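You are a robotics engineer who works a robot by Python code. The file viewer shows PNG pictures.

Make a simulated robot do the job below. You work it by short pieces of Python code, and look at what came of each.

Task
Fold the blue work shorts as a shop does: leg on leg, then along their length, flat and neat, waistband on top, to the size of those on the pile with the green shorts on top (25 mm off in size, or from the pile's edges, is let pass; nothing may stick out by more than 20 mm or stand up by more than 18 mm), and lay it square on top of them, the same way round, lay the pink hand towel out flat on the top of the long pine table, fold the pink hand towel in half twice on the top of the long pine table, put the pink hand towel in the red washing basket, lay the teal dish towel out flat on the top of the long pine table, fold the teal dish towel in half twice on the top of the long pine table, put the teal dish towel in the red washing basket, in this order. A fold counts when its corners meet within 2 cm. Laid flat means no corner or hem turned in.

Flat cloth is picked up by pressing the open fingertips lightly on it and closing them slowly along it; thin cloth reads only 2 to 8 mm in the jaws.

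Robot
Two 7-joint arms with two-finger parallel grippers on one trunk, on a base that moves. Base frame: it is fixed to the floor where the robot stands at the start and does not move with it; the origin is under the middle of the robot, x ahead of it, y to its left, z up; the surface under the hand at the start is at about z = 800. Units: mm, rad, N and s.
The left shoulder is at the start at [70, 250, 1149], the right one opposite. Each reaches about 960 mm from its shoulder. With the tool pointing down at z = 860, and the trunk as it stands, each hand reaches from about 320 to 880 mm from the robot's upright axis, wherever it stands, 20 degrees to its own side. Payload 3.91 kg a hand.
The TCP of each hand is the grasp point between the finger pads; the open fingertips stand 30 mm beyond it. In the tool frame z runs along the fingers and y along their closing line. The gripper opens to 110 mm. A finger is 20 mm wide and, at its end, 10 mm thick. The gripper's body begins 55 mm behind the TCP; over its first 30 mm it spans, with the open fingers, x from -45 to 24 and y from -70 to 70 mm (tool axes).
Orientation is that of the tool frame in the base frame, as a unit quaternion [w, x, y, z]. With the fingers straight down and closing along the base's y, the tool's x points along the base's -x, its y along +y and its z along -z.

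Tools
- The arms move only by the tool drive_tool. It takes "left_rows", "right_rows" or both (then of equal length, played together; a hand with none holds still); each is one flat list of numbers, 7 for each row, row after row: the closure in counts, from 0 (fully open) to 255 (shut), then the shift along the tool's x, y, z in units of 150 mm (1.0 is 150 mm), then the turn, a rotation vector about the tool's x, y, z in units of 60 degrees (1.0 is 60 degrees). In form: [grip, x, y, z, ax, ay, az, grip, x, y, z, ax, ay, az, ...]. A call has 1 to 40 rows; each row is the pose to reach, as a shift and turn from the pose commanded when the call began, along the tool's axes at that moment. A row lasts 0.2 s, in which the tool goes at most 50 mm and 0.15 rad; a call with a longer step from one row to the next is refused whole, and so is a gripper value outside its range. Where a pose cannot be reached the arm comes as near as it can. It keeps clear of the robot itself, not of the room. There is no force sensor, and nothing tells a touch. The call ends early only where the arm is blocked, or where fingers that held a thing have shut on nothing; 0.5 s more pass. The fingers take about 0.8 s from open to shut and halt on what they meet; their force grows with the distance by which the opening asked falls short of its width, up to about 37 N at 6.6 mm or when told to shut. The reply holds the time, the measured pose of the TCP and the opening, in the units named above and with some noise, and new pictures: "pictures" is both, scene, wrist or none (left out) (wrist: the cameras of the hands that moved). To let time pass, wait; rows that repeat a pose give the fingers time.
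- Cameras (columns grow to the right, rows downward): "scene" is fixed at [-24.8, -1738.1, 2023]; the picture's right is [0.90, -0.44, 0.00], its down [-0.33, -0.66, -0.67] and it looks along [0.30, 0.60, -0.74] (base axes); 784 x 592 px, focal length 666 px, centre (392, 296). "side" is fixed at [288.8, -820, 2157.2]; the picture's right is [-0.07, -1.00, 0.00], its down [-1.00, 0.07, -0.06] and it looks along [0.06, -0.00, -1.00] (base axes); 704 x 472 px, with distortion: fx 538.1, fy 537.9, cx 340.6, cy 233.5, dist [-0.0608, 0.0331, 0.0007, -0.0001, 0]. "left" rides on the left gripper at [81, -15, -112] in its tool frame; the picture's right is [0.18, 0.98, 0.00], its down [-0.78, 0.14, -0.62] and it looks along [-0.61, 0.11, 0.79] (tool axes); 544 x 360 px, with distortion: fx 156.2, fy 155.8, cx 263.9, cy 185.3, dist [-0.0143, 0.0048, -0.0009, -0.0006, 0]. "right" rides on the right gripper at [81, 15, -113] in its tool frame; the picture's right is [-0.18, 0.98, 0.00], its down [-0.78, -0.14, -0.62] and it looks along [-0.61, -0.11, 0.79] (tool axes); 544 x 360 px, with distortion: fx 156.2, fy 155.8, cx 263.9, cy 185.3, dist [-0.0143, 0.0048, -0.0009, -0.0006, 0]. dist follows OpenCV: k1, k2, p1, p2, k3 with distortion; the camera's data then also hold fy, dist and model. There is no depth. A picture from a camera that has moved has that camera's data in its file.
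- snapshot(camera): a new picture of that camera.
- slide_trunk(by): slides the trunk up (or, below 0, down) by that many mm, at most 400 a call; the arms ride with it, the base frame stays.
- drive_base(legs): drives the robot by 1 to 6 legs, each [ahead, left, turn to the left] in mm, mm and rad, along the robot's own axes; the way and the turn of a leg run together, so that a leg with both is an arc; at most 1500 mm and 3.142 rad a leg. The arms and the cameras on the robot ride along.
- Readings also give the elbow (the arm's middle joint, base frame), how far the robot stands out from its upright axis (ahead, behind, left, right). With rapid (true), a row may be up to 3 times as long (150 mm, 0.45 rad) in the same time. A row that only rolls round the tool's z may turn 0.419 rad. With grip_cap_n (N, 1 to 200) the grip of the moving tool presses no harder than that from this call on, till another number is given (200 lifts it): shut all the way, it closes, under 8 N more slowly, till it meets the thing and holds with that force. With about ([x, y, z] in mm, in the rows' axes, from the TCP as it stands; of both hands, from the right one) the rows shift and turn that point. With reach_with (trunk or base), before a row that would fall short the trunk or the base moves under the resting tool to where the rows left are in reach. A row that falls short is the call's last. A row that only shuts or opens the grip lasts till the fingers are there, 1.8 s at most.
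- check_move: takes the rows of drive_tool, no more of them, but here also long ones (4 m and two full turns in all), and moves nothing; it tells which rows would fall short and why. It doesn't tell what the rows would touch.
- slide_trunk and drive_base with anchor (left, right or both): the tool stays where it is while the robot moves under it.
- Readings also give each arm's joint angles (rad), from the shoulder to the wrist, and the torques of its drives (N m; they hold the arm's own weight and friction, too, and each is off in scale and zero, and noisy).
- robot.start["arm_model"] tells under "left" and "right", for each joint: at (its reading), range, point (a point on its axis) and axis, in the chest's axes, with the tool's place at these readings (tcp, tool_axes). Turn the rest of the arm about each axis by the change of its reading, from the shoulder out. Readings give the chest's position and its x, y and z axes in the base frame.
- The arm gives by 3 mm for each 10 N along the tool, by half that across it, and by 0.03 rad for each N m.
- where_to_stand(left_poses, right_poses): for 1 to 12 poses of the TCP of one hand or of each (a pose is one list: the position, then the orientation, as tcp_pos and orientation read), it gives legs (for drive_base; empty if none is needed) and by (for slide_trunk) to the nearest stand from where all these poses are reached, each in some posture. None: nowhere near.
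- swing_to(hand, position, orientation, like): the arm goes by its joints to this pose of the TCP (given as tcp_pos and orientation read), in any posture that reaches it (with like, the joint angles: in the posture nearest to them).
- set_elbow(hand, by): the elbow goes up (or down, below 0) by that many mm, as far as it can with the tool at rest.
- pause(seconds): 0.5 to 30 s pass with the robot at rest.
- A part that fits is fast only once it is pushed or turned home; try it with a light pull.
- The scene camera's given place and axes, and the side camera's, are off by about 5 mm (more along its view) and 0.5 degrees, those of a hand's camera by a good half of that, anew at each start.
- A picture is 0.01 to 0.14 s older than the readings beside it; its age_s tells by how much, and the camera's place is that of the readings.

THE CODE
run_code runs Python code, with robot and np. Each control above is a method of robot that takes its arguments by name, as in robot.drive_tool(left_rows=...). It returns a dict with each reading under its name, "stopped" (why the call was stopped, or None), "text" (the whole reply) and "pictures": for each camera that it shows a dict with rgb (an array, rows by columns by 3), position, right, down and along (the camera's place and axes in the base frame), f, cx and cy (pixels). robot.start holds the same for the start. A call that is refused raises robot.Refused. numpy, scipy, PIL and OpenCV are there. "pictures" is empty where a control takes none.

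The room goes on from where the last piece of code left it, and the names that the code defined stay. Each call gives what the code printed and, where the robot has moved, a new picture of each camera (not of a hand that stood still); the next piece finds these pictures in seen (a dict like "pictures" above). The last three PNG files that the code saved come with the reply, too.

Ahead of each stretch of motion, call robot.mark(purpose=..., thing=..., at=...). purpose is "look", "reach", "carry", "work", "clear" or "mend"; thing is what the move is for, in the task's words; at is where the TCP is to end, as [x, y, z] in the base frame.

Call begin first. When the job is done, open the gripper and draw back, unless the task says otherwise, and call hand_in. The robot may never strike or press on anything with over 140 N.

Request:
begin()

```text
The code runs in /workdir/runs/start0.
time_s: 0.0
left_tcp_pos: [591.4, -51.3, 1064.6]
left_orientation: [0.0, -0.001, 1.0, 0.002]
left_gripper_width: 109.9
left_joint angles: [1.731, 0.166, -1.51, 1.431, 1.714, -1.679, 1.279]
left_joint torques: [25.59, 1.12, 7.9, -0.65, -0.38, 0.33, -0.07]
left_elbow: [462.0, 296.2, 1213.9]
right_tcp_pos: [390.9, -529.9, 1066.5]
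right_orientation: [0.001, 0.0, 1.0, 0.003]
right_gripper_width: 109.9
right_joint angles: [0.372, 1.998, -0.363, 2.046, 1.946, -1.422, 0.293]
right_joint torques: [6.02, 19.79, 9.02, -2.19, -0.28, -0.04, 0.05]
right_elbow: [30.1, -616.8, 1305.0]
trunk travel left (down, up): [-584.0, 356.0]
robot x, y, heading: [2.6, 0.2, 0.003]
stands out: [640.0, 290.0, 360.0, 700.0]
chest position: [3.6, -2.4, 1148.8]
chest axes: [[1.0, 0.0001, -0.0032], [-0.0001, 1.0, 0.0019], [0.0032, -0.0019, 1.0]]
at 0 s; pictures: scene, right, left, side
```

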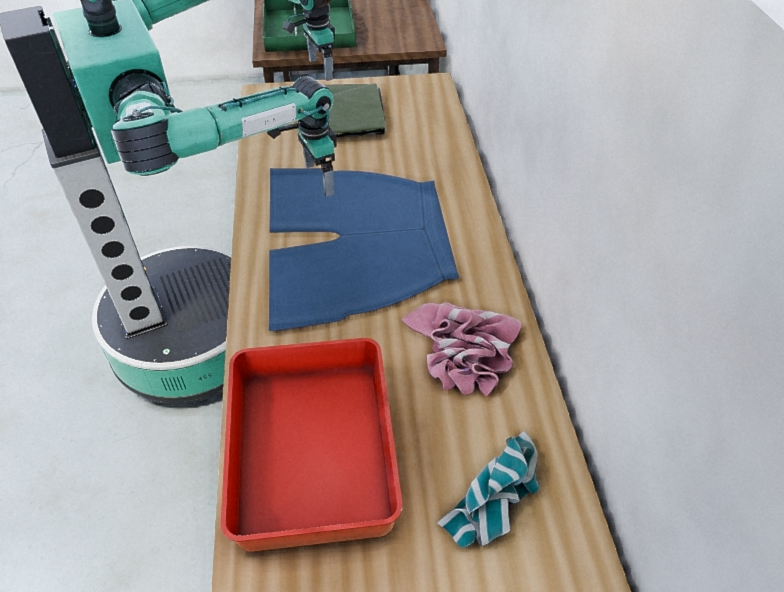

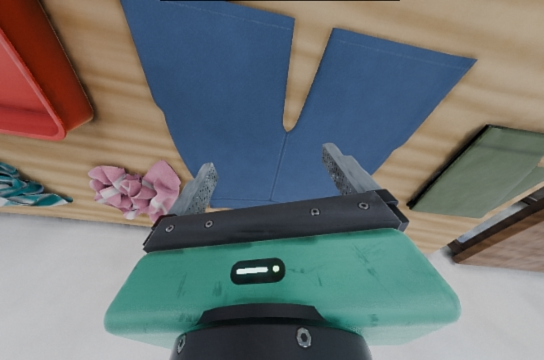

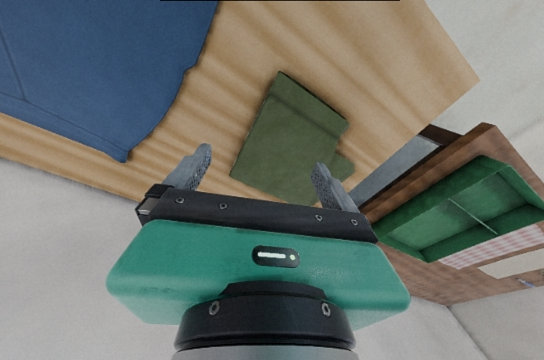

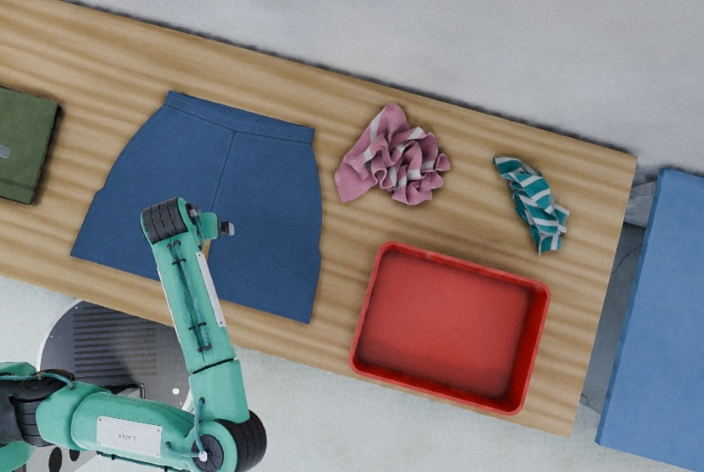

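```python
import numpy as np, cv2, json
from PIL import Image
print(robot.start.keys())
for k,v in robot.start['pictures'].items():
    print(k,{a:(b if a!='rgb' else b.shape) for a,b in v.items()})
print(json.dumps(robot.start['arm_model'],default=str)[:4000])
print([m for m in dir(robot) if not m.startswith('_')])
```

```text
dict_keys(['stopped', 'text', 'time_s', 'left_tcp_pos', 'left_orientation', 'left_gripper_width', 'left_joint angles', 'left_joint torques', 'left_elbow', 'right_tcp_pos', 'right_orientation', 'right_gripper_width', 'right_joint angles', 'right_joint torques', 'right_elbow', 'trunk travel left (down, up)', 'robot x, y, heading', 'stands out', 'chest position', 'chest axes', 'pictures', 'arm_model'])
scene {'position': array([  -24.8, -1738.1,  2023. ]), 'right': array([ 0.896 , -0.4441,  0.    ]), 'down': array([-0.3292, -0.6641, -0.6713]), 'along': array([ 0.2981,  0.6014, -0.7412]), 'f': 666.3, 'cx': 392.0, 'cy': 296.0, 'age_s': 0.127, 'rgb': (592, 784, 3)}
right {'position': array([ 310.3, -515.5, 1179.7]), 'right': array([0.1787, 0.9839, 0.0039]), 'down': array([ 0.7743, -0.143 ,  0.6164]), 'along': array([ 0.607 , -0.1071, -0.7874]), 'f': 156.2, 'cx': 263.9, 'cy': 185.3, 'fy': 155.8, 'dist': array([-0.0143,  0.0048, -0.0009, -0.0006,  0.    ]), 'model': 'radial', 'age_s': 0.051, 'rgb': (360, 544, 3)}
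left {'position': array([ 510.4,  -65.5, 1177.3]), 'right': array([-0.1798,  0.9837,  0.002 ]), 'down': array([0.7754, 0.1404, 0.6157]), 'along': array([ 0.6054,  0.1122, -0.7881]), 'f': 156.2, 'cx': 263.9, 'cy': 185.3, 'fy': 155.8, 'dist': array([-0.0143,  0.0048, -0.0009, -0.0006,  0.    ]), 'model': 'radial', 'age_s': 0.04, 'rgb': (360, 544, 3)}
side {'position': array([ 288.8, -820. , 2157.2]), 'right': array([-0.0692, -0.9976,  0.    ]), 'down': array([-0.9955,  0.0691, -0.0649]), 'along': array([ 0.0648, -0.0045, -0.9979]), 'f': 538.1, 'cx': 340.6, 'cy': 233.5, 'fy': 537.9, 'dist': array([-0.0608,  0.0331,  0.0007, -0.0001,  0.    ]), 'model': 'radial', 'age_s': 0.123, 'rgb': (472, 704, 3)}
{"left": {"at": [1.73189, 0.16581, -1.50988, 1.43082, 1.71356, -1.67988, 1.27968], "range": [[-1.15192, 2.96706], [-0.40143, 2.56563], [-2.56563, 2.56563], [0.03491, 2.51327], [-2.86234, 2.86234], [-2.00713, 2.00713], [-3.00197, 3.00197]], "point": [[66.3, 176.6, 0.2], [66.3, 252.2, 0.1], [183.1, 272.0, 19.4], [458.6, 298.6, 66.3], [511.4, 192.0, 82.3], [583.5, -47.5, 110.1], [583.8, -47.5, 55.1]], "axis": [[0.0, -1.0, 0.0019], [-0.1636, 0.0019, 0.9865], [-0.973, -0.1653, -0.161], [0.1732, -0.062, -0.9829], [-0.2867, 0.9516, -0.1105], [-0.9573, -0.289, -0.0056], [-0.0059, 0.0, 1.0]], "slides": [false, false, false, false, false, false, false], "tcp": [584.6, -47.5, -79.9], "tool_axes": [[-1.0, -0.0021, -0.0059], [-0.0021, 1.0, 0.0], [0.0059, 0.0, -1.0]]}, "right": {"at": [0.37141, 1.99805, -0.3625, 2.0464, 1.94622, -1.42227, 0.29287], "range": [[-1.15192, 2.96706], [-0.40143, 2.56563], [-2.56563, 2.56563], [0.03491, 2.51327], [-2.86234, 2.86234], [-2.00713, 2.00713], [-3.00197, 3.00197]], "point": [[66.3, -172.2, 0.9], [66.3, -247.8, 1.0], [48.2, -356.9, 47.5], [25.5, -614.5, 156.8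], [144.1, -598.1, 147.5], [382.6, -526.2, 112.3], [383.0, -526.2, 57.3]], "axis": [[0.0, -1.0, 0.0019], [-0.9307, -0.0007, -0.3658], [-0.1516, -0.9093, 0.3875], [0.0187, 0.3893, 0.9209], [0.948, 0.2858, -0.1401], [0.2887, -0.9574, 0.0007], [0.008, 0.0016, -1.0]], "slides": [false, false, false, false, false, false, false], "tcp": [384.1, -525.9, -77.7], "tool_axes": [[-1.0, 0.0001, -0.008], [0.0001, 1.0, 0.0016], [0.008, 0.0016, -1.0]]}}
['Refused', 'start']
at 0 s; pictures: none, as the robot has not moved
```

```python
lib = r'''
import numpy as np, cv2
from PIL import Image, ImageDraw
from scipy.spatial.transform import Rotation as Rot, Slerp
def proj(c,P):
    P=np.asarray(P,float); d=P-np.asarray(c['position'])
    x=d@np.asarray(c['right']); y=d@np.asarray(c['down']); z=d@np.asarray(c['along'])
    z=np.where(z>1e-3,z,np.nan)
    x=x/z;y=y/z
    if c.get('dist') is not None:
        k1,k2,p1,p2,k3=c['dist']; r2=x*x+y*y; f=1+k1*r2+k2*r2*r2+k3*r2**3
        x,y=x*f+2*p1*x*y+p2*(r2+2*x*x), y*f+p1*(r2+2*y*y)+2*p2*x*y
    return np.stack([c['cx']+c['f']*x, c['cy']+c.get('fy',c['f'])*y],-1)
def ray(c,uv):
    uv=np.asarray(uv,float)
    x=(uv[...,0]-c['cx'])/c['f']; y=(uv[...,1]-c['cy'])/c.get('fy',c['f'])
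    if c.get('dist') is not None:
        k1,k2,p1,p2,k3=c['dist']; x0,y0=x.copy(),y.copy()
        for i in range(20):
            r2=x*x+y*y; f=1+k1*r2+k2*r2*r2+k3*r2**3
            x,y=(x0-2*p1*x*y-p2*(r2+2*x*x))/f,(y0-p1*(r2+2*y*y)-2*p2*x*y)/f
    d=x[...,None]*np.asarray(c['right'])+y[...,None]*np.asarray(c['down'])+np.asarray(c['along'])
    return d/np.linalg.norm(d,axis=-1,keepdims=True)
def onz(c,uv,z=800):
    d=ray(c,uv); p=np.asarray(c['position'])
    t=(z-p[2])/d[...,2]
    return p+d*t[...,None]
def tri(obs):
    A=np.zeros((3,3));b=np.zeros(3)
    for c,uv in obs:
        d=ray(c,np.array(uv,float)); M=np.eye(3)-np.outer(d,d); A+=M; b+=M@np.asarray(c['position'])
    P=np.linalg.solve(A,b)
    return P,[np.round(proj(c,P)-np.array(uv),1) for c,uv in obs]
def zoom(c,box,s=4,name='z.png',step=20):
    rgb=c['rgb'] if isinstance(c,dict) else c
    x0,y0,x1,y1=box
    im=Image.fromarray(rgb[y0:y1,x0:x1]).resize(((x1-x0)*s,(y1-y0)*s),Image.BICUBIC)
    d=ImageDraw.Draw(im)
    for x in range((x0//step+1)*step,x1,step):
        X=(x-x0+.5)*s; d.line([X,0,X,8],fill='yellow'); d.text((X+2,8),str(x),fill='yellow')
    for y in range((y0//step+1)*step,y1,step):
        Y=(y-y0+.5)*s; d.line([0,Y,8,Y],fill='yellow'); d.text((10,Y-5),str(y),fill='yellow')
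    if name: im.save(name)
    return im
'''
open('lib.py','w').write(lib); exec(lib)
S0=robot.start['pictures']
zoom(S0['side'],(0,60,352,340),3,'a.png')
zoom(S0['scene'],(220,50,500,350),4,'b.png')
zoom(S0['left'],(180,30,400,240),5,'c.png')
```

```text
at 0 s; pictures: a.png, b.png, c.png
```

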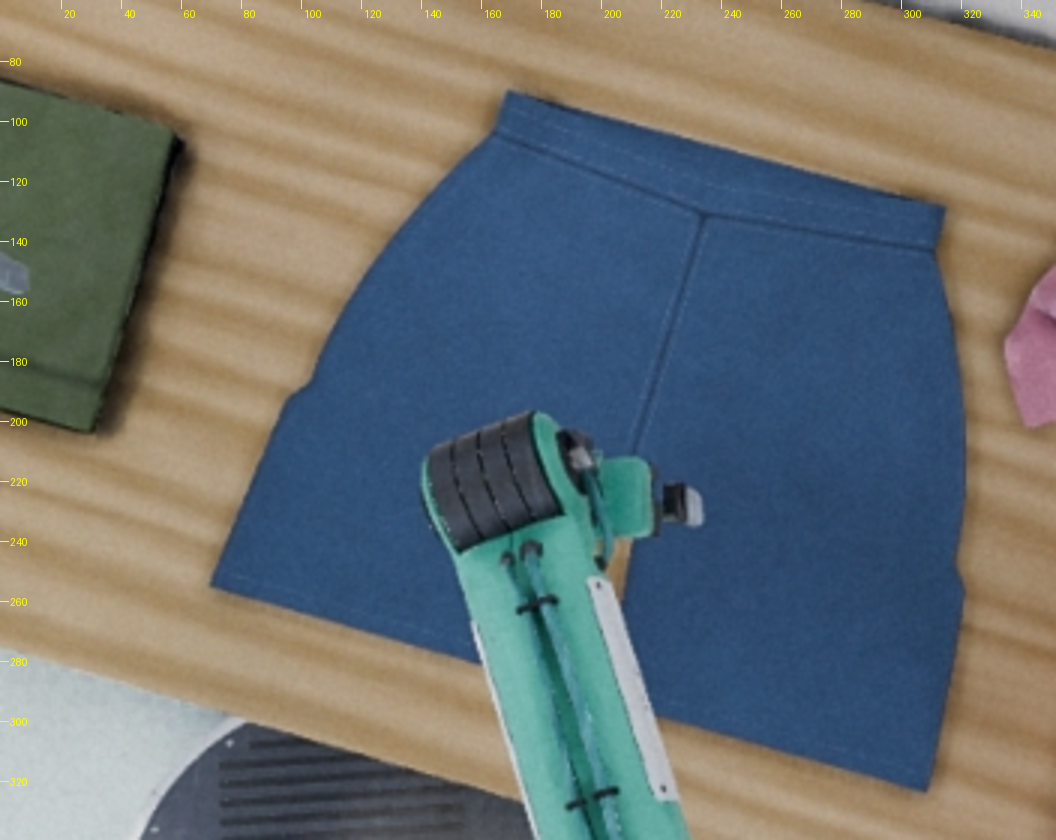

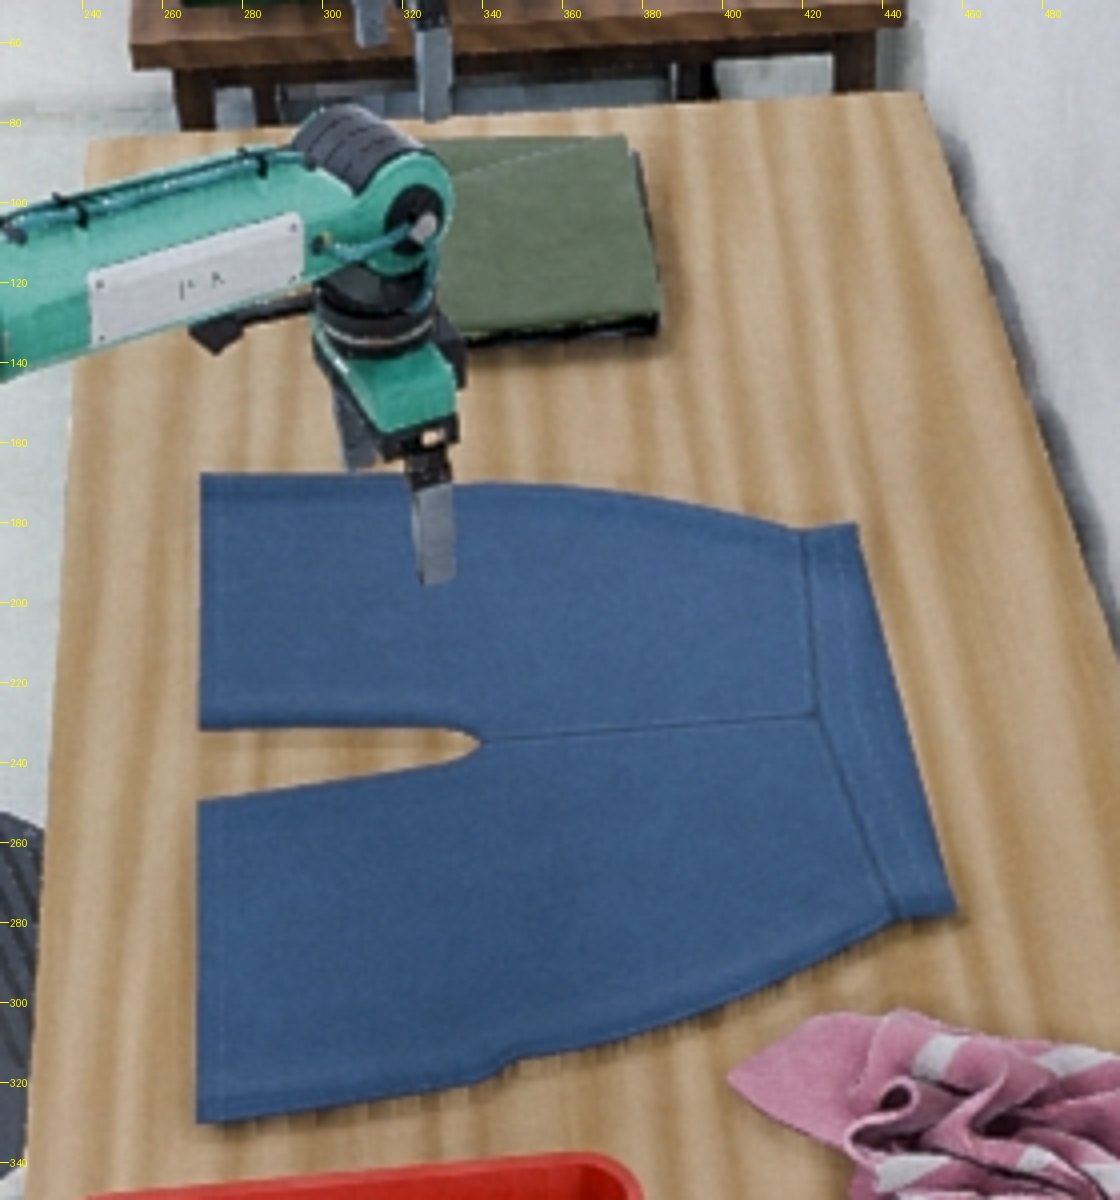

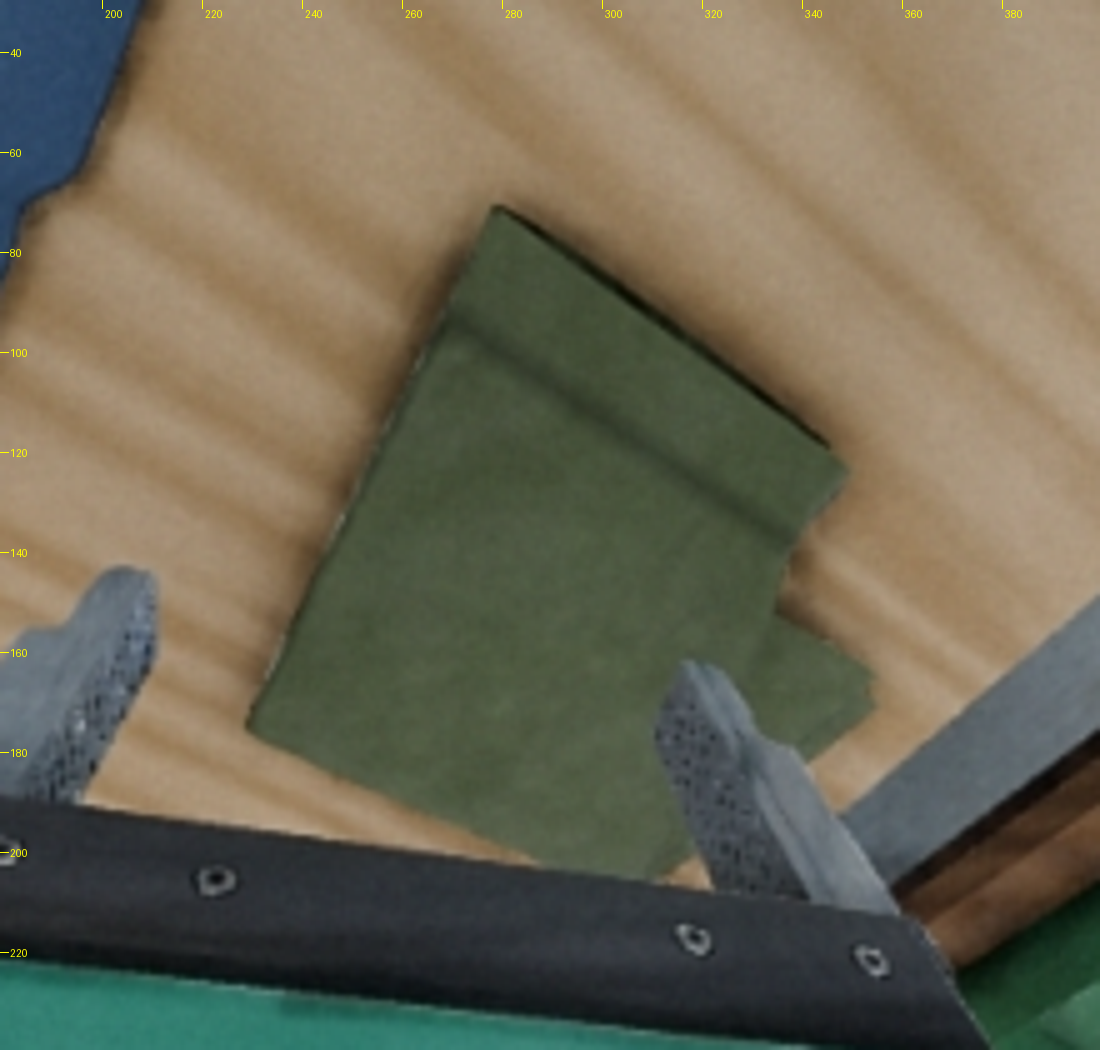

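```python
sd,sc,cl,cr=S0['side'],S0['scene'],S0['left'],S0['right']
for n,a,b in [('wL',(168.5,89.7),(433.3,179.7)),('wR',(314.3,128.2),(458.5,277.3)),('hL',(69.5,254),(269.3,167.2)),('hR',(308.5,323),(268.3,329.7)),('seam',(234,130.5),(423,228))]:
    P,e=tri([(sd,a),(sc,b)]); print(n,P.round(1),e, onz(sd,a).round(1),onz(sc,b).round(1))
for n,c,uv in [('tfar L',sc,(449,72.5)),('tnear L',sc,(242,85)),('tfarR',sd,(637,157)),('tnearR',sd,(570,437)),('near',sd,(0,276)),('far',sd,(50,0)),('near sc',sc,(212,590)),('far sc',sc,(630,590))]:
    print(n,onz(c,uv).round(1))
zoom(cr,(100,0,544,260),3,'a.png')
zoom(sd,(320,70,600,280),4,'b.png')
zoom(sc,(390,280,590,570),4,'c.png')
```

```text
wL [ 769.7 -411.9  823. ] [array([-0.3,  1.4]), array([ 1.3, -0.3])] [ 781.8 -405.9  800. ] [ 780.9 -386.2  800. ]
wR [ 643.3 -776.5  815.6] [array([-0.5,  1.8]), array([ 1.8, -0.4])] [ 652.  -777.5  800. ] [ 646.9 -763.4  800. ]
hL [ 367.6 -137.9  816. ] [array([-0.5,  1.7]), array([ 1.5, -0. ])] [ 372.7 -131.3  800. ] [ 368.7 -114.8  800. ]
hR [ 157.  -730.7  820.4] [array([-0.3,  1.4]), array([ 1.5, -0. ])] [ 158.4 -730.4  800. ] [ 156.8 -712.2  800. ]
seam [ 652.4 -571.8  812.4] [array([-0.5,  2. ]), array([ 1.9, -0.4])] [ 660.9 -571.   800. ] [ 654.  -559.1  800. ]
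tfar L [1125.1  125.2  800. ]
tnear L [439.4 371.2 800. ]
tfarR [  522.6 -1607.5   800. ]
tnearR [ -172.7 -1364.4   800. ]
near [328.8  52.7 800. ]
far [1052.9  -97.3  800. ]
near sc [ -130.  -1233.1   800. ]
far sc [  532.7 -1561.6   800. ]
at 0 s; pictures: a.png, b.png, c.png
```

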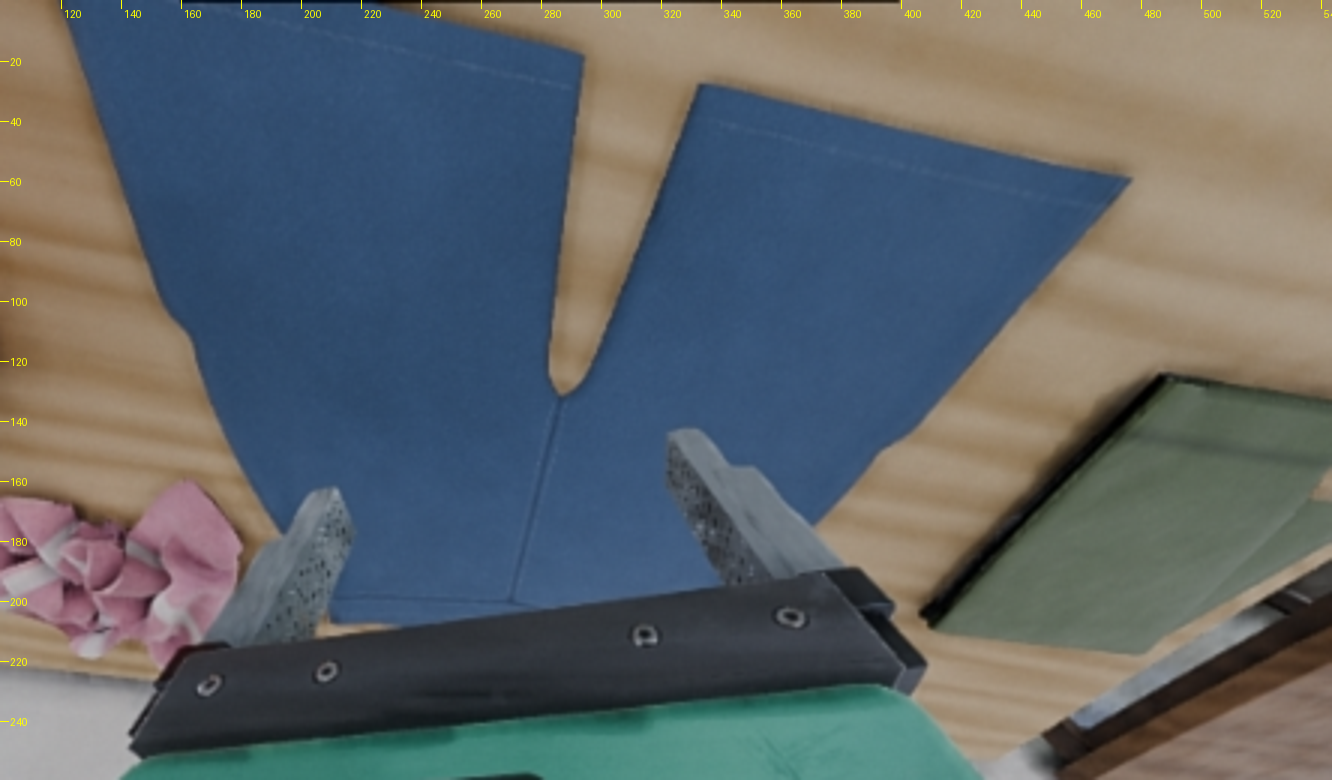

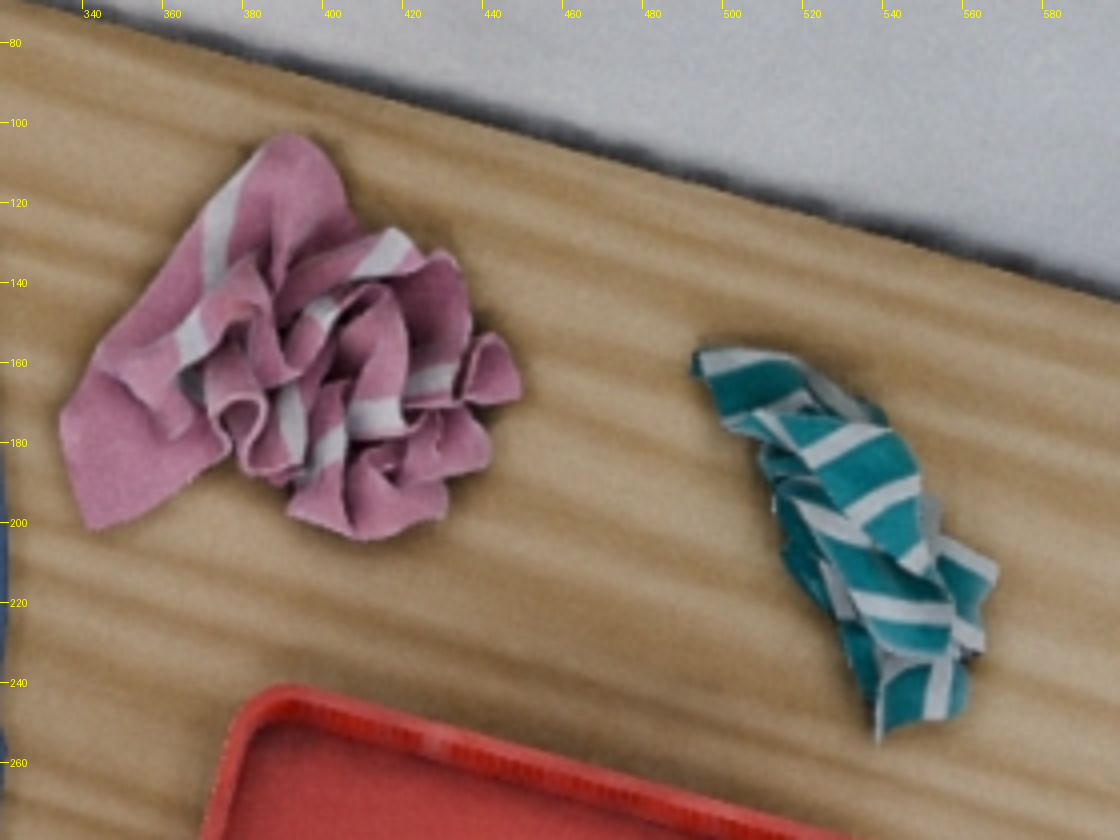

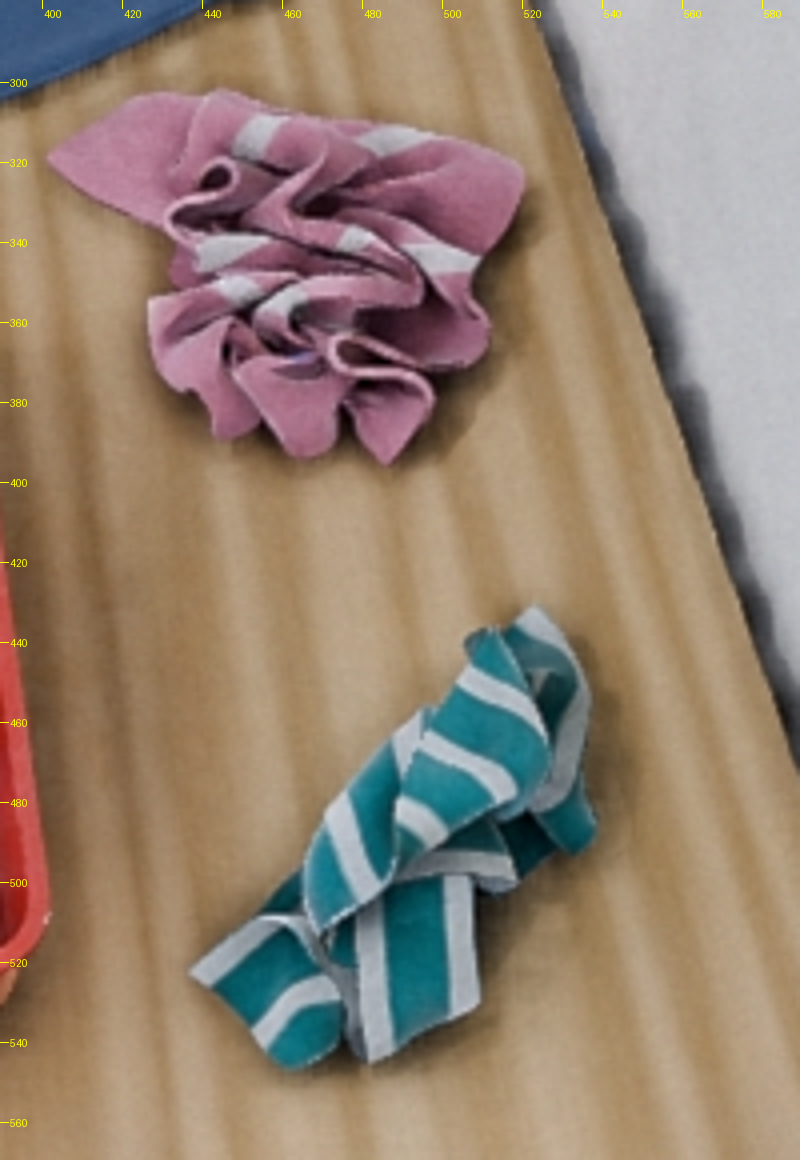

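```python
zoom(cl,(0,0,272,200),4,'a.png',10)
zoom(cr,(380,80,544,240),6,'b.png',10)
zoom(sd,(0,70,100,220),7,'c.png',10)
```

```text
at 0 s; pictures: a.png, b.png, c.png
```

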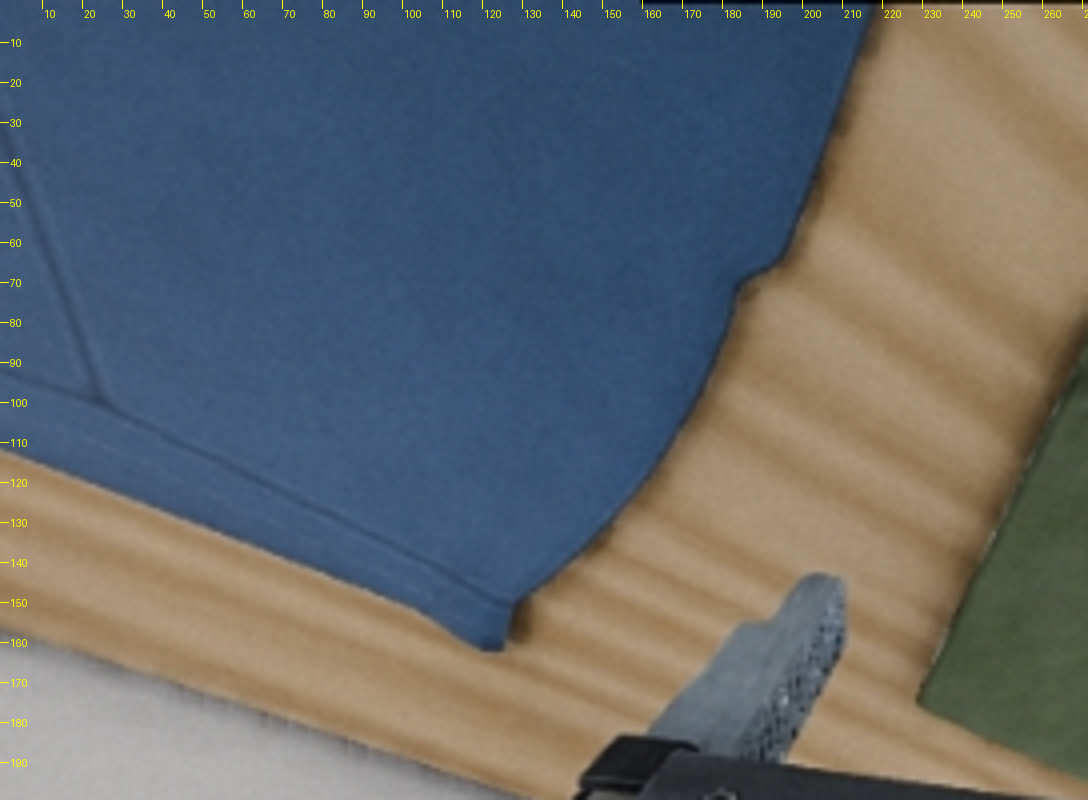

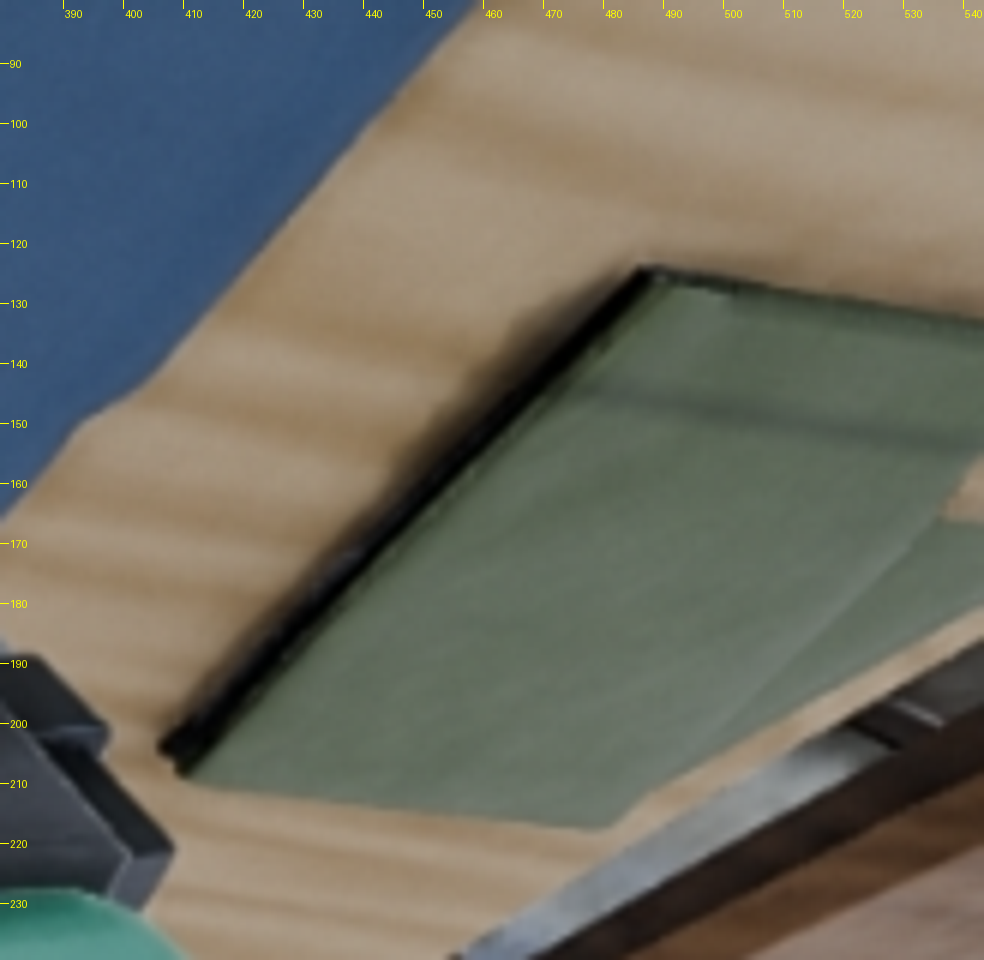

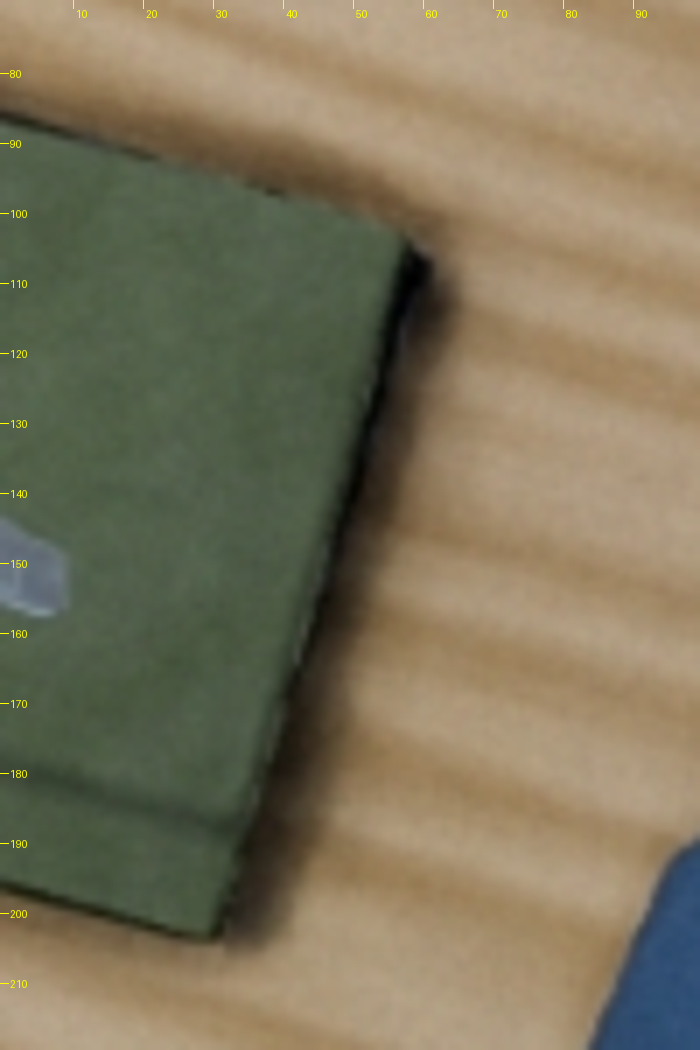

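```python
from scipy.optimize import least_squares
pts={
'wL':dict(side=(168.5,89.7),scene=(433.3,179.7),left=(124.5,161.8)),
'wbL':dict(side=(164.2,103.5),scene=(419.7,181.5),left=(127.7,150)),
'seam':dict(side=(234,130.5),scene=(423,228),left=(25,99.7),right=(270.5,199.5)),
'hL':dict(side=(69.5,254),scene=(269.3,167.2),right=(476.8,58.8)),
'hR':dict(side=(308.5,323),scene=(268.3,329.7)),
'hLi':dict(scene=(269.5,231.5),right=(332.5,27.5)),
'hRi':dict(scene=(268.7,249.2),right=(294.2,18.2)),
'cr':dict(scene=(339.7,234.7),right=(286.8,131.5)),
'wR':dict(side=(314.3,128.2),scene=(458.5,277.3),right=(209.2,206.8)),
'pFR':dict(side=(57.3,103),scene=(384,127),left=(228.8,175),right=(409.5,208)),
'pNR':dict(side=(30,202.5),left=(278,71),right=(488,126)),
'pFL':dict(scene=(375.3,83),right=(479.5,217)),
'n1':dict(side=(103,187),left=(183.5,70),right=(391.5,150)),
'n2':dict(side=(94.8,192),left=(194,64),right=(403,143.5)),
'pink':dict(side=(342,201.3),scene=(401,318.7),right=(161.5,159.5)),
'teal':dict(side=(538.5,255),scene=(436.5,522.3)),
'tcL':dict(scene=(242,85),left=(479.5,84)),
}
def adj(c,p):
    R=Rot.from_rotvec(p[3:6]).as_matrix(); d=dict(c)
    d['position']=np.asarray(c['position'])+p[:3]
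    for k in('right','down','along'): d[k]=R@np.asarray(c[k])
    return d
cams=['side','scene','left','right']; names=list(pts)
X0=np.array([tri([(S0[c],uv) for c,uv in pts[n].items()])[0] for n in names])
def res(x):
    r=[]; C={c:adj(S0[c],x[6*i:6*i+6]) for i,c in enumerate(cams)}
    X=x[24:].reshape(-1,3)
    for j,n in enumerate(names):
        for c,uv in pts[n].items(): r+=list((proj(C[c],X[j])-uv)/0.6)
    for i,c in enumerate(cams):
        s=(6,0.009) if i<2 else (4,0.006)
        r+=list(x[6*i:6*i+3]/s[0])+list(x[6*i+3:6*i+6]/s[1])
    return np.array(r)
o=least_squares(res,np.r_[np.zeros(24),X0.ravel()],loss='soft_l1')
print(o.cost); print(o.x[:24].reshape(4,6).round(4))
X=o.x[24:].reshape(-1,3); C={c:adj(S0[c],o.x[6*i:6*i+6]) for i,c in enumerate(cams)}
for j,n in enumerate(names): print(n,X[j].round(1),{c:(proj(C[c],X[j])-uv).round(1).tolist() for c,uv in pts[n].items()})
```

```text
8.348309006641328
[[-6.5360e-01  3.4077e+00 -3.3767e+00  3.4000e-03 -3.1000e-03 -1.5000e-03]
 [ 3.0036e+00 -4.3697e+00 -7.4400e-02  1.0000e-04 -2.0000e-03 -2.6000e-03]
 [-1.6345e+00  1.0488e+00  3.3262e+00 -2.0000e-03 -9.0000e-04  1.0000e-04]
 [ 6.1510e-01 -7.7580e-01 -1.2772e+00 -3.8000e-03  3.0000e-03 -7.1000e-03]]
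wL [ 783.9 -400.8  808.2] {'side': [-0.2, -0.4], 'scene': [-0.3, 0.4], 'left': [-0.1, -0.0]}
wbL [ 748.9 -385.2  802.3] {'side': [-0.6, 0.1], 'scene': [0.2, 0.5], 'left': [-0.2, 0.1]}
seam [ 663.7 -563.1  799.7] {'side': [-0.2, 0.3], 'scene': [0.1, -0.1], 'left': [0.1, 0.1], 'right': [-0.7, 0.1]}
hL [ 376.4 -127.4  807.4] {'side': [-0.1, 0.2], 'scene': [-0.1, -0.2], 'right': [-0.1, 0.0]}
hR [ 163.4 -723.1  808.1] {'side': [0.0, -0.1], 'scene': [-0.1, 0.0]}
hLi [ 282.9 -390.4  800. ] {'scene': [-0.1, -0.0], 'right': [-0.0, 0.0]}
hRi [ 259.2 -454.3  798.4] {'scene': [0.4, 0.0], 'right': [0.0, -0.1]}
cr [ 449.  -485.7  798.5] {'scene': [-0.1, 0.1], 'right': [0.0, 0.1]}
wR [ 653.9 -770.7  803.9] {'side': [0.2, 0.0], 'scene': [0.0, -0.2], 'right': [0.1, -0.2]}
pFR [ 764.7 -115.9  824.7] {'side': [-0.2, 0.4], 'scene': [0.3, 0.1], 'left': [0.0, 0.0], 'right': [-0.1, 0.2]}
pNR [514.1 -36.1 818.6] {'side': [0.4, 0.1], 'left': [0.2, -0.0], 'right': [0.1, 0.2]}
pFL [850.5 130.6 829.4] {'scene': [-0.2, -0.4], 'right': [-0.2, -0.1]}
n1 [ 546.2 -218.6  799.7] {'side': [0.4, -1.1], 'left': [-0.0, -0.0], 'right': [0.4, -0.5]}
n2 [ 532.5 -196.7  801.2] {'side': [0.1, -0.3], 'left': [0.1, -0.1], 'right': [0.1, -0.1]}
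pink [ 460.8 -827.7  802.3] {'side': [0.1, 0.2], 'scene': [-0.1, 0.0], 'right': [0.1, 0.2]}
teal [  289.9 -1309.9   810.9] {'side': [-0.0, 0.2], 'scene': [0.1, -0.0]}
tcL [458.2 402.5 780.1] {'scene': [-0.1, -0.1], 'left': [-0.0, -0.0]}
at 0 s; pictures: none, as the robot has not moved
```

```python
CAL={c:o.x[6*i:6*i+6].copy() for i,c in enumerate(cams)}
def cal(name,c):
    if name in('side','scene'): return adj(c,CAL[name])
    return c
a=onz(C['side'],(637,157));b=onz(C['side'],(50,0));n1=onz(C['side'],(570,437));n2=onz(C['side'],(0,276))
print(np.degrees(np.arctan2(*(b-a)[[0,1]])),np.degrees(np.arctan2(*(n2-n1)[[0,1]])))
TH=-np.radians(19.4)
RT=Rot.from_rotvec([0,0,TH]).as_matrix()
def T2B(p): return np.asarray(p,float)@RT.T
def B2T(p): return np.asarray(p,float)@RT
def top(c,xr,yr,z=802,s=1.0,name=None,grid=50,marks=()):
    # picture up = table +X, picture left = table +Y ; s px per mm
    H=int((xr[1]-xr[0])*s);W=int((yr[1]-yr[0])*s)
    xs=xr[1]-(np.arange(H)+.5)/s; ys=yr[1]-(np.arange(W)+.5)/s
    P=np.stack([np.repeat(xs[:,None],W,1),np.repeat(ys[None],H,0),np.full((H,W),float(z))],-1)
    uv=np.nan_to_num(proj(c,T2B(P)),nan=-10).astype(np.float32)
    a=cv2.remap(c['rgb'],uv[...,0],uv[...,1],cv2.INTER_CUBIC)
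    if name is None: return a
    im=Image.fromarray(a); d=ImageDraw.Draw(im,'RGBA')
    for x in range(int(np.ceil(xr[0]/grid))*grid,int(xr[1])+1,grid):
        Y=(xr[1]-x)*s; d.line([0,Y,W,Y],fill=(255,255,0,60)); d.text((2,Y+1),str(x),fill=(255,255,0,255))
    for y in range(int(np.ceil(yr[0]/grid))*grid,int(yr[1])+1,grid):
        X=(yr[1]-y)*s; d.line([X,0,X,H],fill=(255,255,0,60)); d.text((X+2,2),str(y),fill=(255,255,0,255))
    for m in marks:
        X=(yr[1]-m[1])*s;Y=(xr[1]-m[0])*s; d.ellipse([X-3,Y-3,X+3,Y+3],outline=(255,0,0,255))
    if name!='im': im.save(name)
    return im
for j,n in enumerate(names): print(n,B2T(X[j]).round(1))
print(B2T(np.array([a,b,n1,n2])).round())
top(C['side'],(200,1100),(-1450,300),s=0.8,name='a.png',grid=100)
top(C['left'],(400,900),(0,550),z=824,s=2,name='b.png')
top(C['scene'],(200,1100),(-1450,600),s=0.7,name='c.png',grid=100)
```

```text
19.520928657782854 19.52568057622176
wL [ 872.5 -117.6  808.2]
wbL [ 834.3 -114.5  802.3]
seam [ 813.  -310.7  799.7]
hL [397.3   4.9 807.4]
hR [ 394.3 -627.7  808.1]
hLi [ 396.5 -274.3  800. ]
hRi [ 395.4 -342.4  798.4]
cr [ 584.8 -309.   798.5]
wR [ 872.8 -509.8  803.9]
pFR [759.8 144.7 824.7]
pNR [496.9 136.7 818.6]
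pFL [758.8 405.7 829.4]
n1 [587.8 -24.8 799.7]
n2 [567.6  -8.6 801.2]
pink [ 709.6 -627.6  802.3]
teal [  708.6 -1139.3   810.9]
tcL [298.5 531.8 780.1]
[[ 1025. -1332.   800.]
 [ 1028.   267.   800.]
 [  291. -1332.   800.]
 [  295.   168.   800.]]
at 0 s; pictures: a.png, b.png, c.png
```

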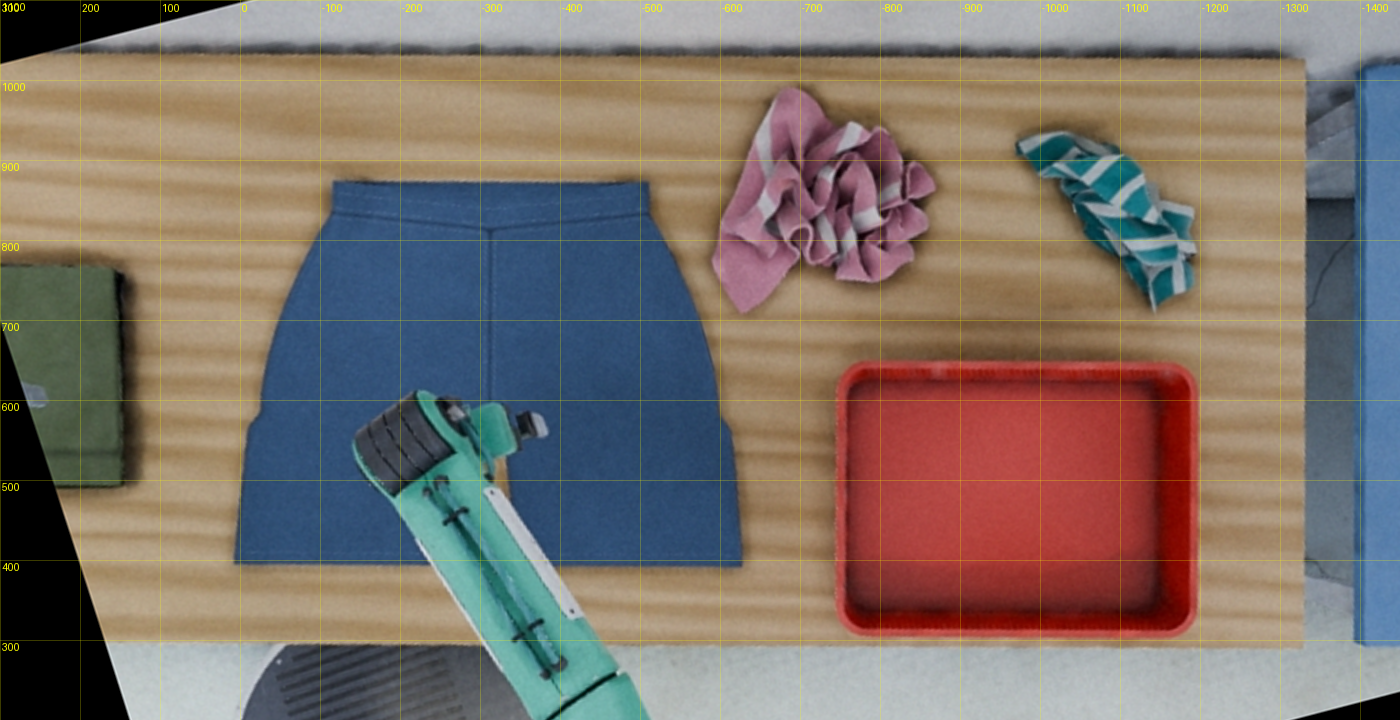

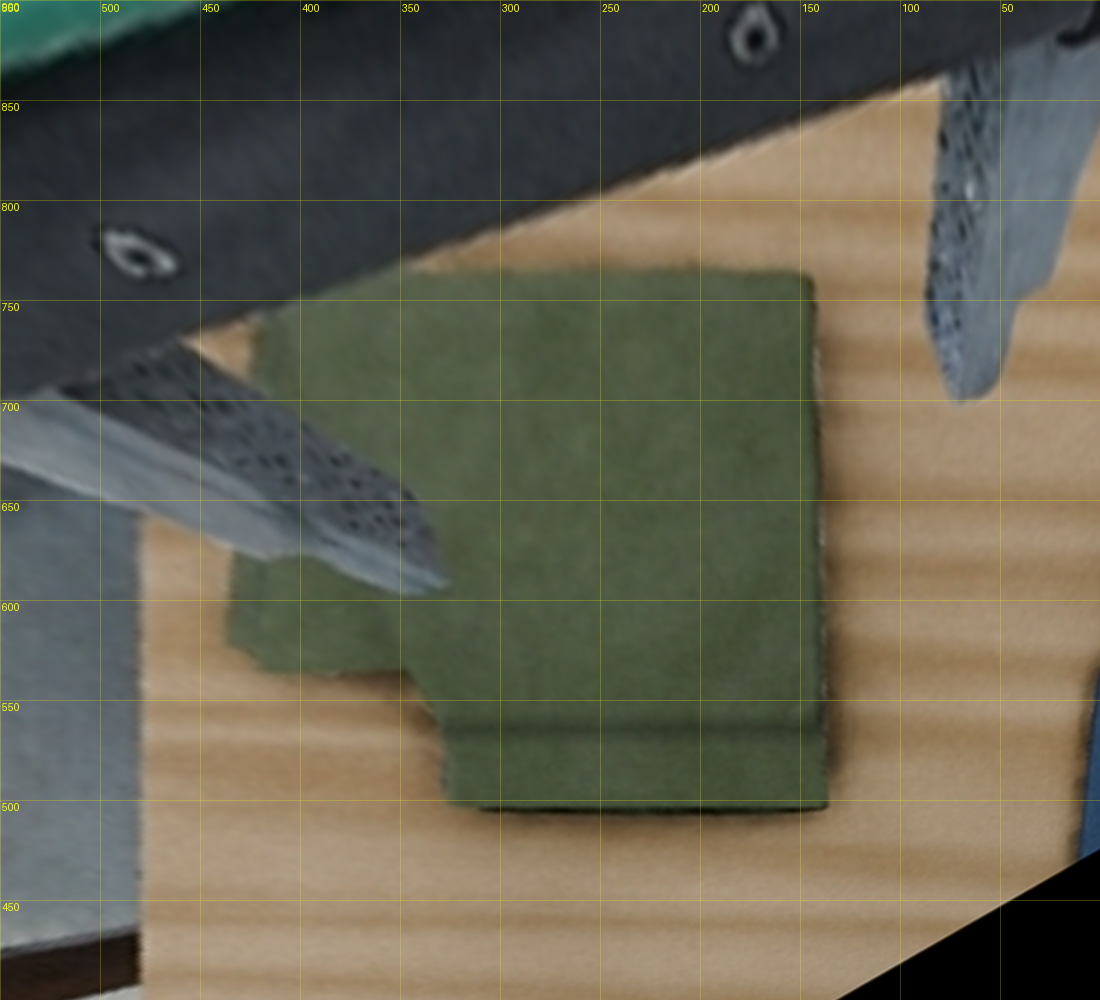

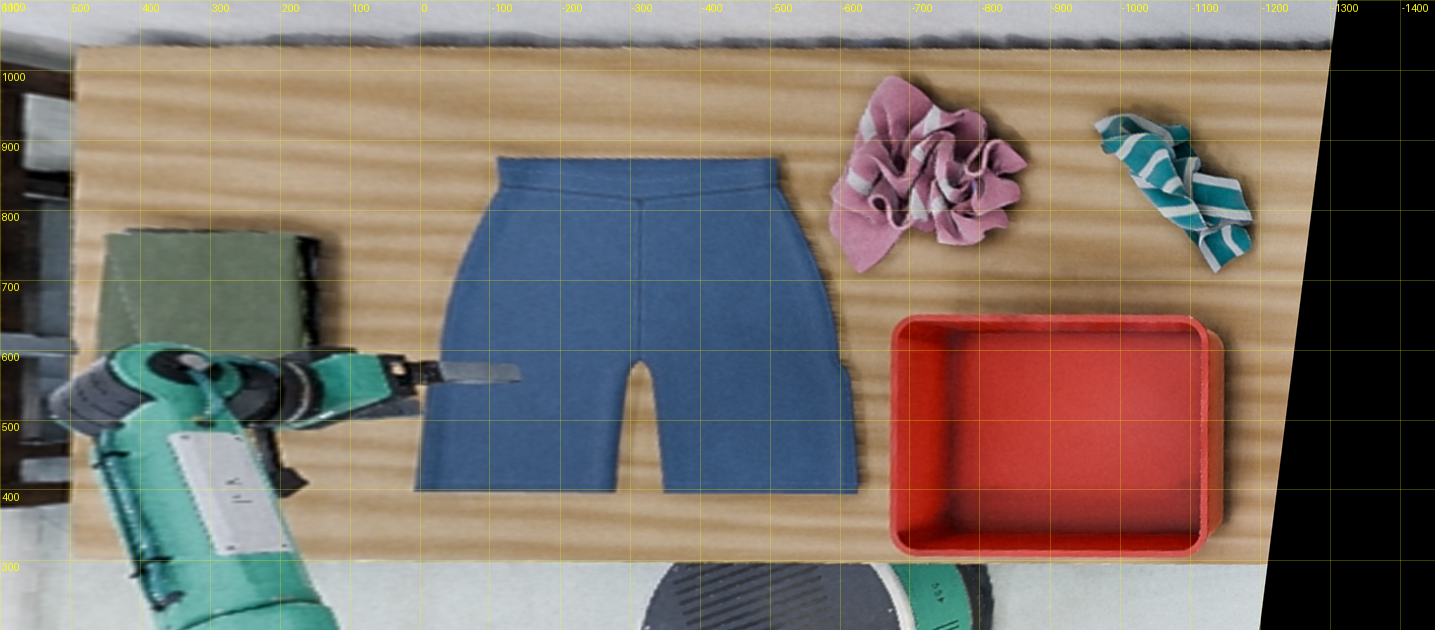

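```python
lib2=r'''
AM=robot.start['arm_model']
def fk(h,q,full=False):
    m=AM[h]; R=np.eye(3); t=np.zeros(3); P=[];A=[]
    for i in range(7):
        a=np.array(m['axis'][i]);a/=np.linalg.norm(a);p=np.array(m['point'][i])
        P.append(R@p+t);A.append(R@a)
        th=q[i]-m['at'][i];K=np.array([[0,-a[2],a[1]],[a[2],0,-a[0]],[-a[1],a[0],0]])
        Ri=np.eye(3)+np.sin(th)*K+(1-np.cos(th))*K@K
        t=R@(p-Ri@p)+t;R=R@Ri
    tcp=R@np.array(m['tcp'])+t; Rt=R@np.array(m['tool_axes']).T
    return (tcp,Rt,np.array(P),np.array(A)) if full else (tcp,Rt)
def ik(h,p,Rt,q0,it=60,ns=0.05):
    q=np.array(q0,float); rg=np.array(AM[h]['range']); mid=rg.mean(1); sp=(rg[:,1]-rg[:,0])/2
    for k in range(it):
        t,R,P,A=fk(h,q,True)
        e=np.r_[(p-t)/300,Rot.from_matrix(Rt@R.T).as_rotvec()]
        J=np.vstack([np.cross(A,t-P).T/300,A.T])
        Ji=J.T@np.linalg.inv(J@J.T+1e-3*np.eye(6))
        g=-((q-mid)/sp)**5*ns*(k<it-8)*4
        dq=Ji@e+(np.eye(7)-Ji@J)@g
        n=np.abs(dq).max()
        if n>0.3:dq*=0.3/n
        q=np.clip(q+dq,rg[:,0]+.02,rg[:,1]-.02)
        if n<2e-3 and np.abs(e).max()<2e-3:break
    t,R,P,A=fk(h,q,True)
    return q,np.linalg.norm(p-t),np.linalg.norm(Rot.from_matrix(Rt@R.T).as_rotvec()),P,t,R
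RD=np.diag([-1.,1,-1])
def ori(yaw=0,tx=0,ty=0):
    # table frame. yaw 0: fingers down, closing along Y, camera toward robot.
    # tx>0: fingertips lean toward +X ; ty>0: fingertips lean toward +Y (degrees)
    return Rot.from_rotvec(np.radians([ty,-tx,0])).as_matrix()@Rot.from_rotvec([0,0,np.radians(yaw)]).as_matrix()@RD
def segd(a,b,c,d):
    s=np.linspace(0,1,9)[:,None]; A=a+(b-a)*s;B=c+(d-c)*s
    return np.linalg.norm(A[:,None]-B[None],axis=2).min()
def caps(P,t,R):
    return [(P[1],P[3],62),(P[3],P[5],50),(P[5],t-R[:,2]*70,45),(t-R[:,2]*85-R[:,1]*60,t-R[:,2]*85+R[:,1]*60,35),(t-R[:,2]*115,t-R[:,2]*115+R[:,0]*85,22)]
def evalstand(st,PL,PR,q0=None,verbose=False):
    x,y,hd,z=st; Rb=Rot.from_rotvec([0,0,np.radians(hd)]).as_matrix(); c=np.array([x,y,z])
    q={h:np.array(AM[h]['at']) if q0 is None else q0[h] for h in AM}; worst=0;mind=1e9;minm=9;minT=1e9
    for pl,pr in zip(PL,PR):
        cs={};line=''
        for h,pp in(('left',pl),('right',pr)):
            q[h],e,er,P,t,R=ik(h,Rb.T@(np.array(pp[0])-c),Rb.T@pp[1],q[h]); worst=max(worst,e+er*200); cs[h]=caps(P,t,R)
            rg=np.array(AM[h]['range']); m=np.minimum(q[h]-rg[:,0],rg[:,1]-q[h]).min(); minm=min(minm,m)
            for a,b,r in cs[h][1:]:
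                for s in np.linspace(0,1,6):
                    p=a+(b-a)*s; dd=np.maximum(np.abs(p-[0,0,-40])-[125,150,190],0); minT=min(minT,np.linalg.norm(dd)-r)
            line+=f' {h[0]} e{e:.0f} {q[h].round(2)} el{(Rb@P[3]+c).round()}'
        d=min(segd(a,b,c2,d2)-r-r2 for a,b,r in cs['left'] for c2,d2,r2 in cs['right']); mind=min(mind,d)
        if verbose: print(line,round(d))
    return round(worst),round(mind),round(minm,2),round(minT)
'''
exec(lib2)
def fold1(tiltend=20):
    W=[];Hh=[]
    for a in np.radians([0,45,90,135,180]):
        ty=-tiltend*max(0,(a-np.pi/2)/(np.pi/2))
        W.append(([855,-311-165*np.cos(a),830+150*np.sin(a)],ori(0,0,ty)))
        Hh.append(([420,-311-280*np.cos(a),830+255*np.sin(a)],ori(0,0,ty)))
    return W,Hh
W,Hh=fold1()
import itertools,time
t0=time.time()
for nm,PL,PR,sts in [('A',W,Hh,[(x,y,hd,z) for x in(60,120) for y in(-400,-300,-200) for hd in(0,-20,-35) for z in (1149,1250)]),('B',Hh,W,[(x,y,hd,z) for x in(60,120) for y in(-400,-300,-200) for hd in(0,20,35) for z in (1149,1250)])]:
    for st in sts:
        r=evalstand(st,PL,PR)
        if r[0]<10: print(nm,st,r)
print(time.time()-t0)
```

```text
9.506542682647705
at 0 s; pictures: none, as the robot has not moved
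```

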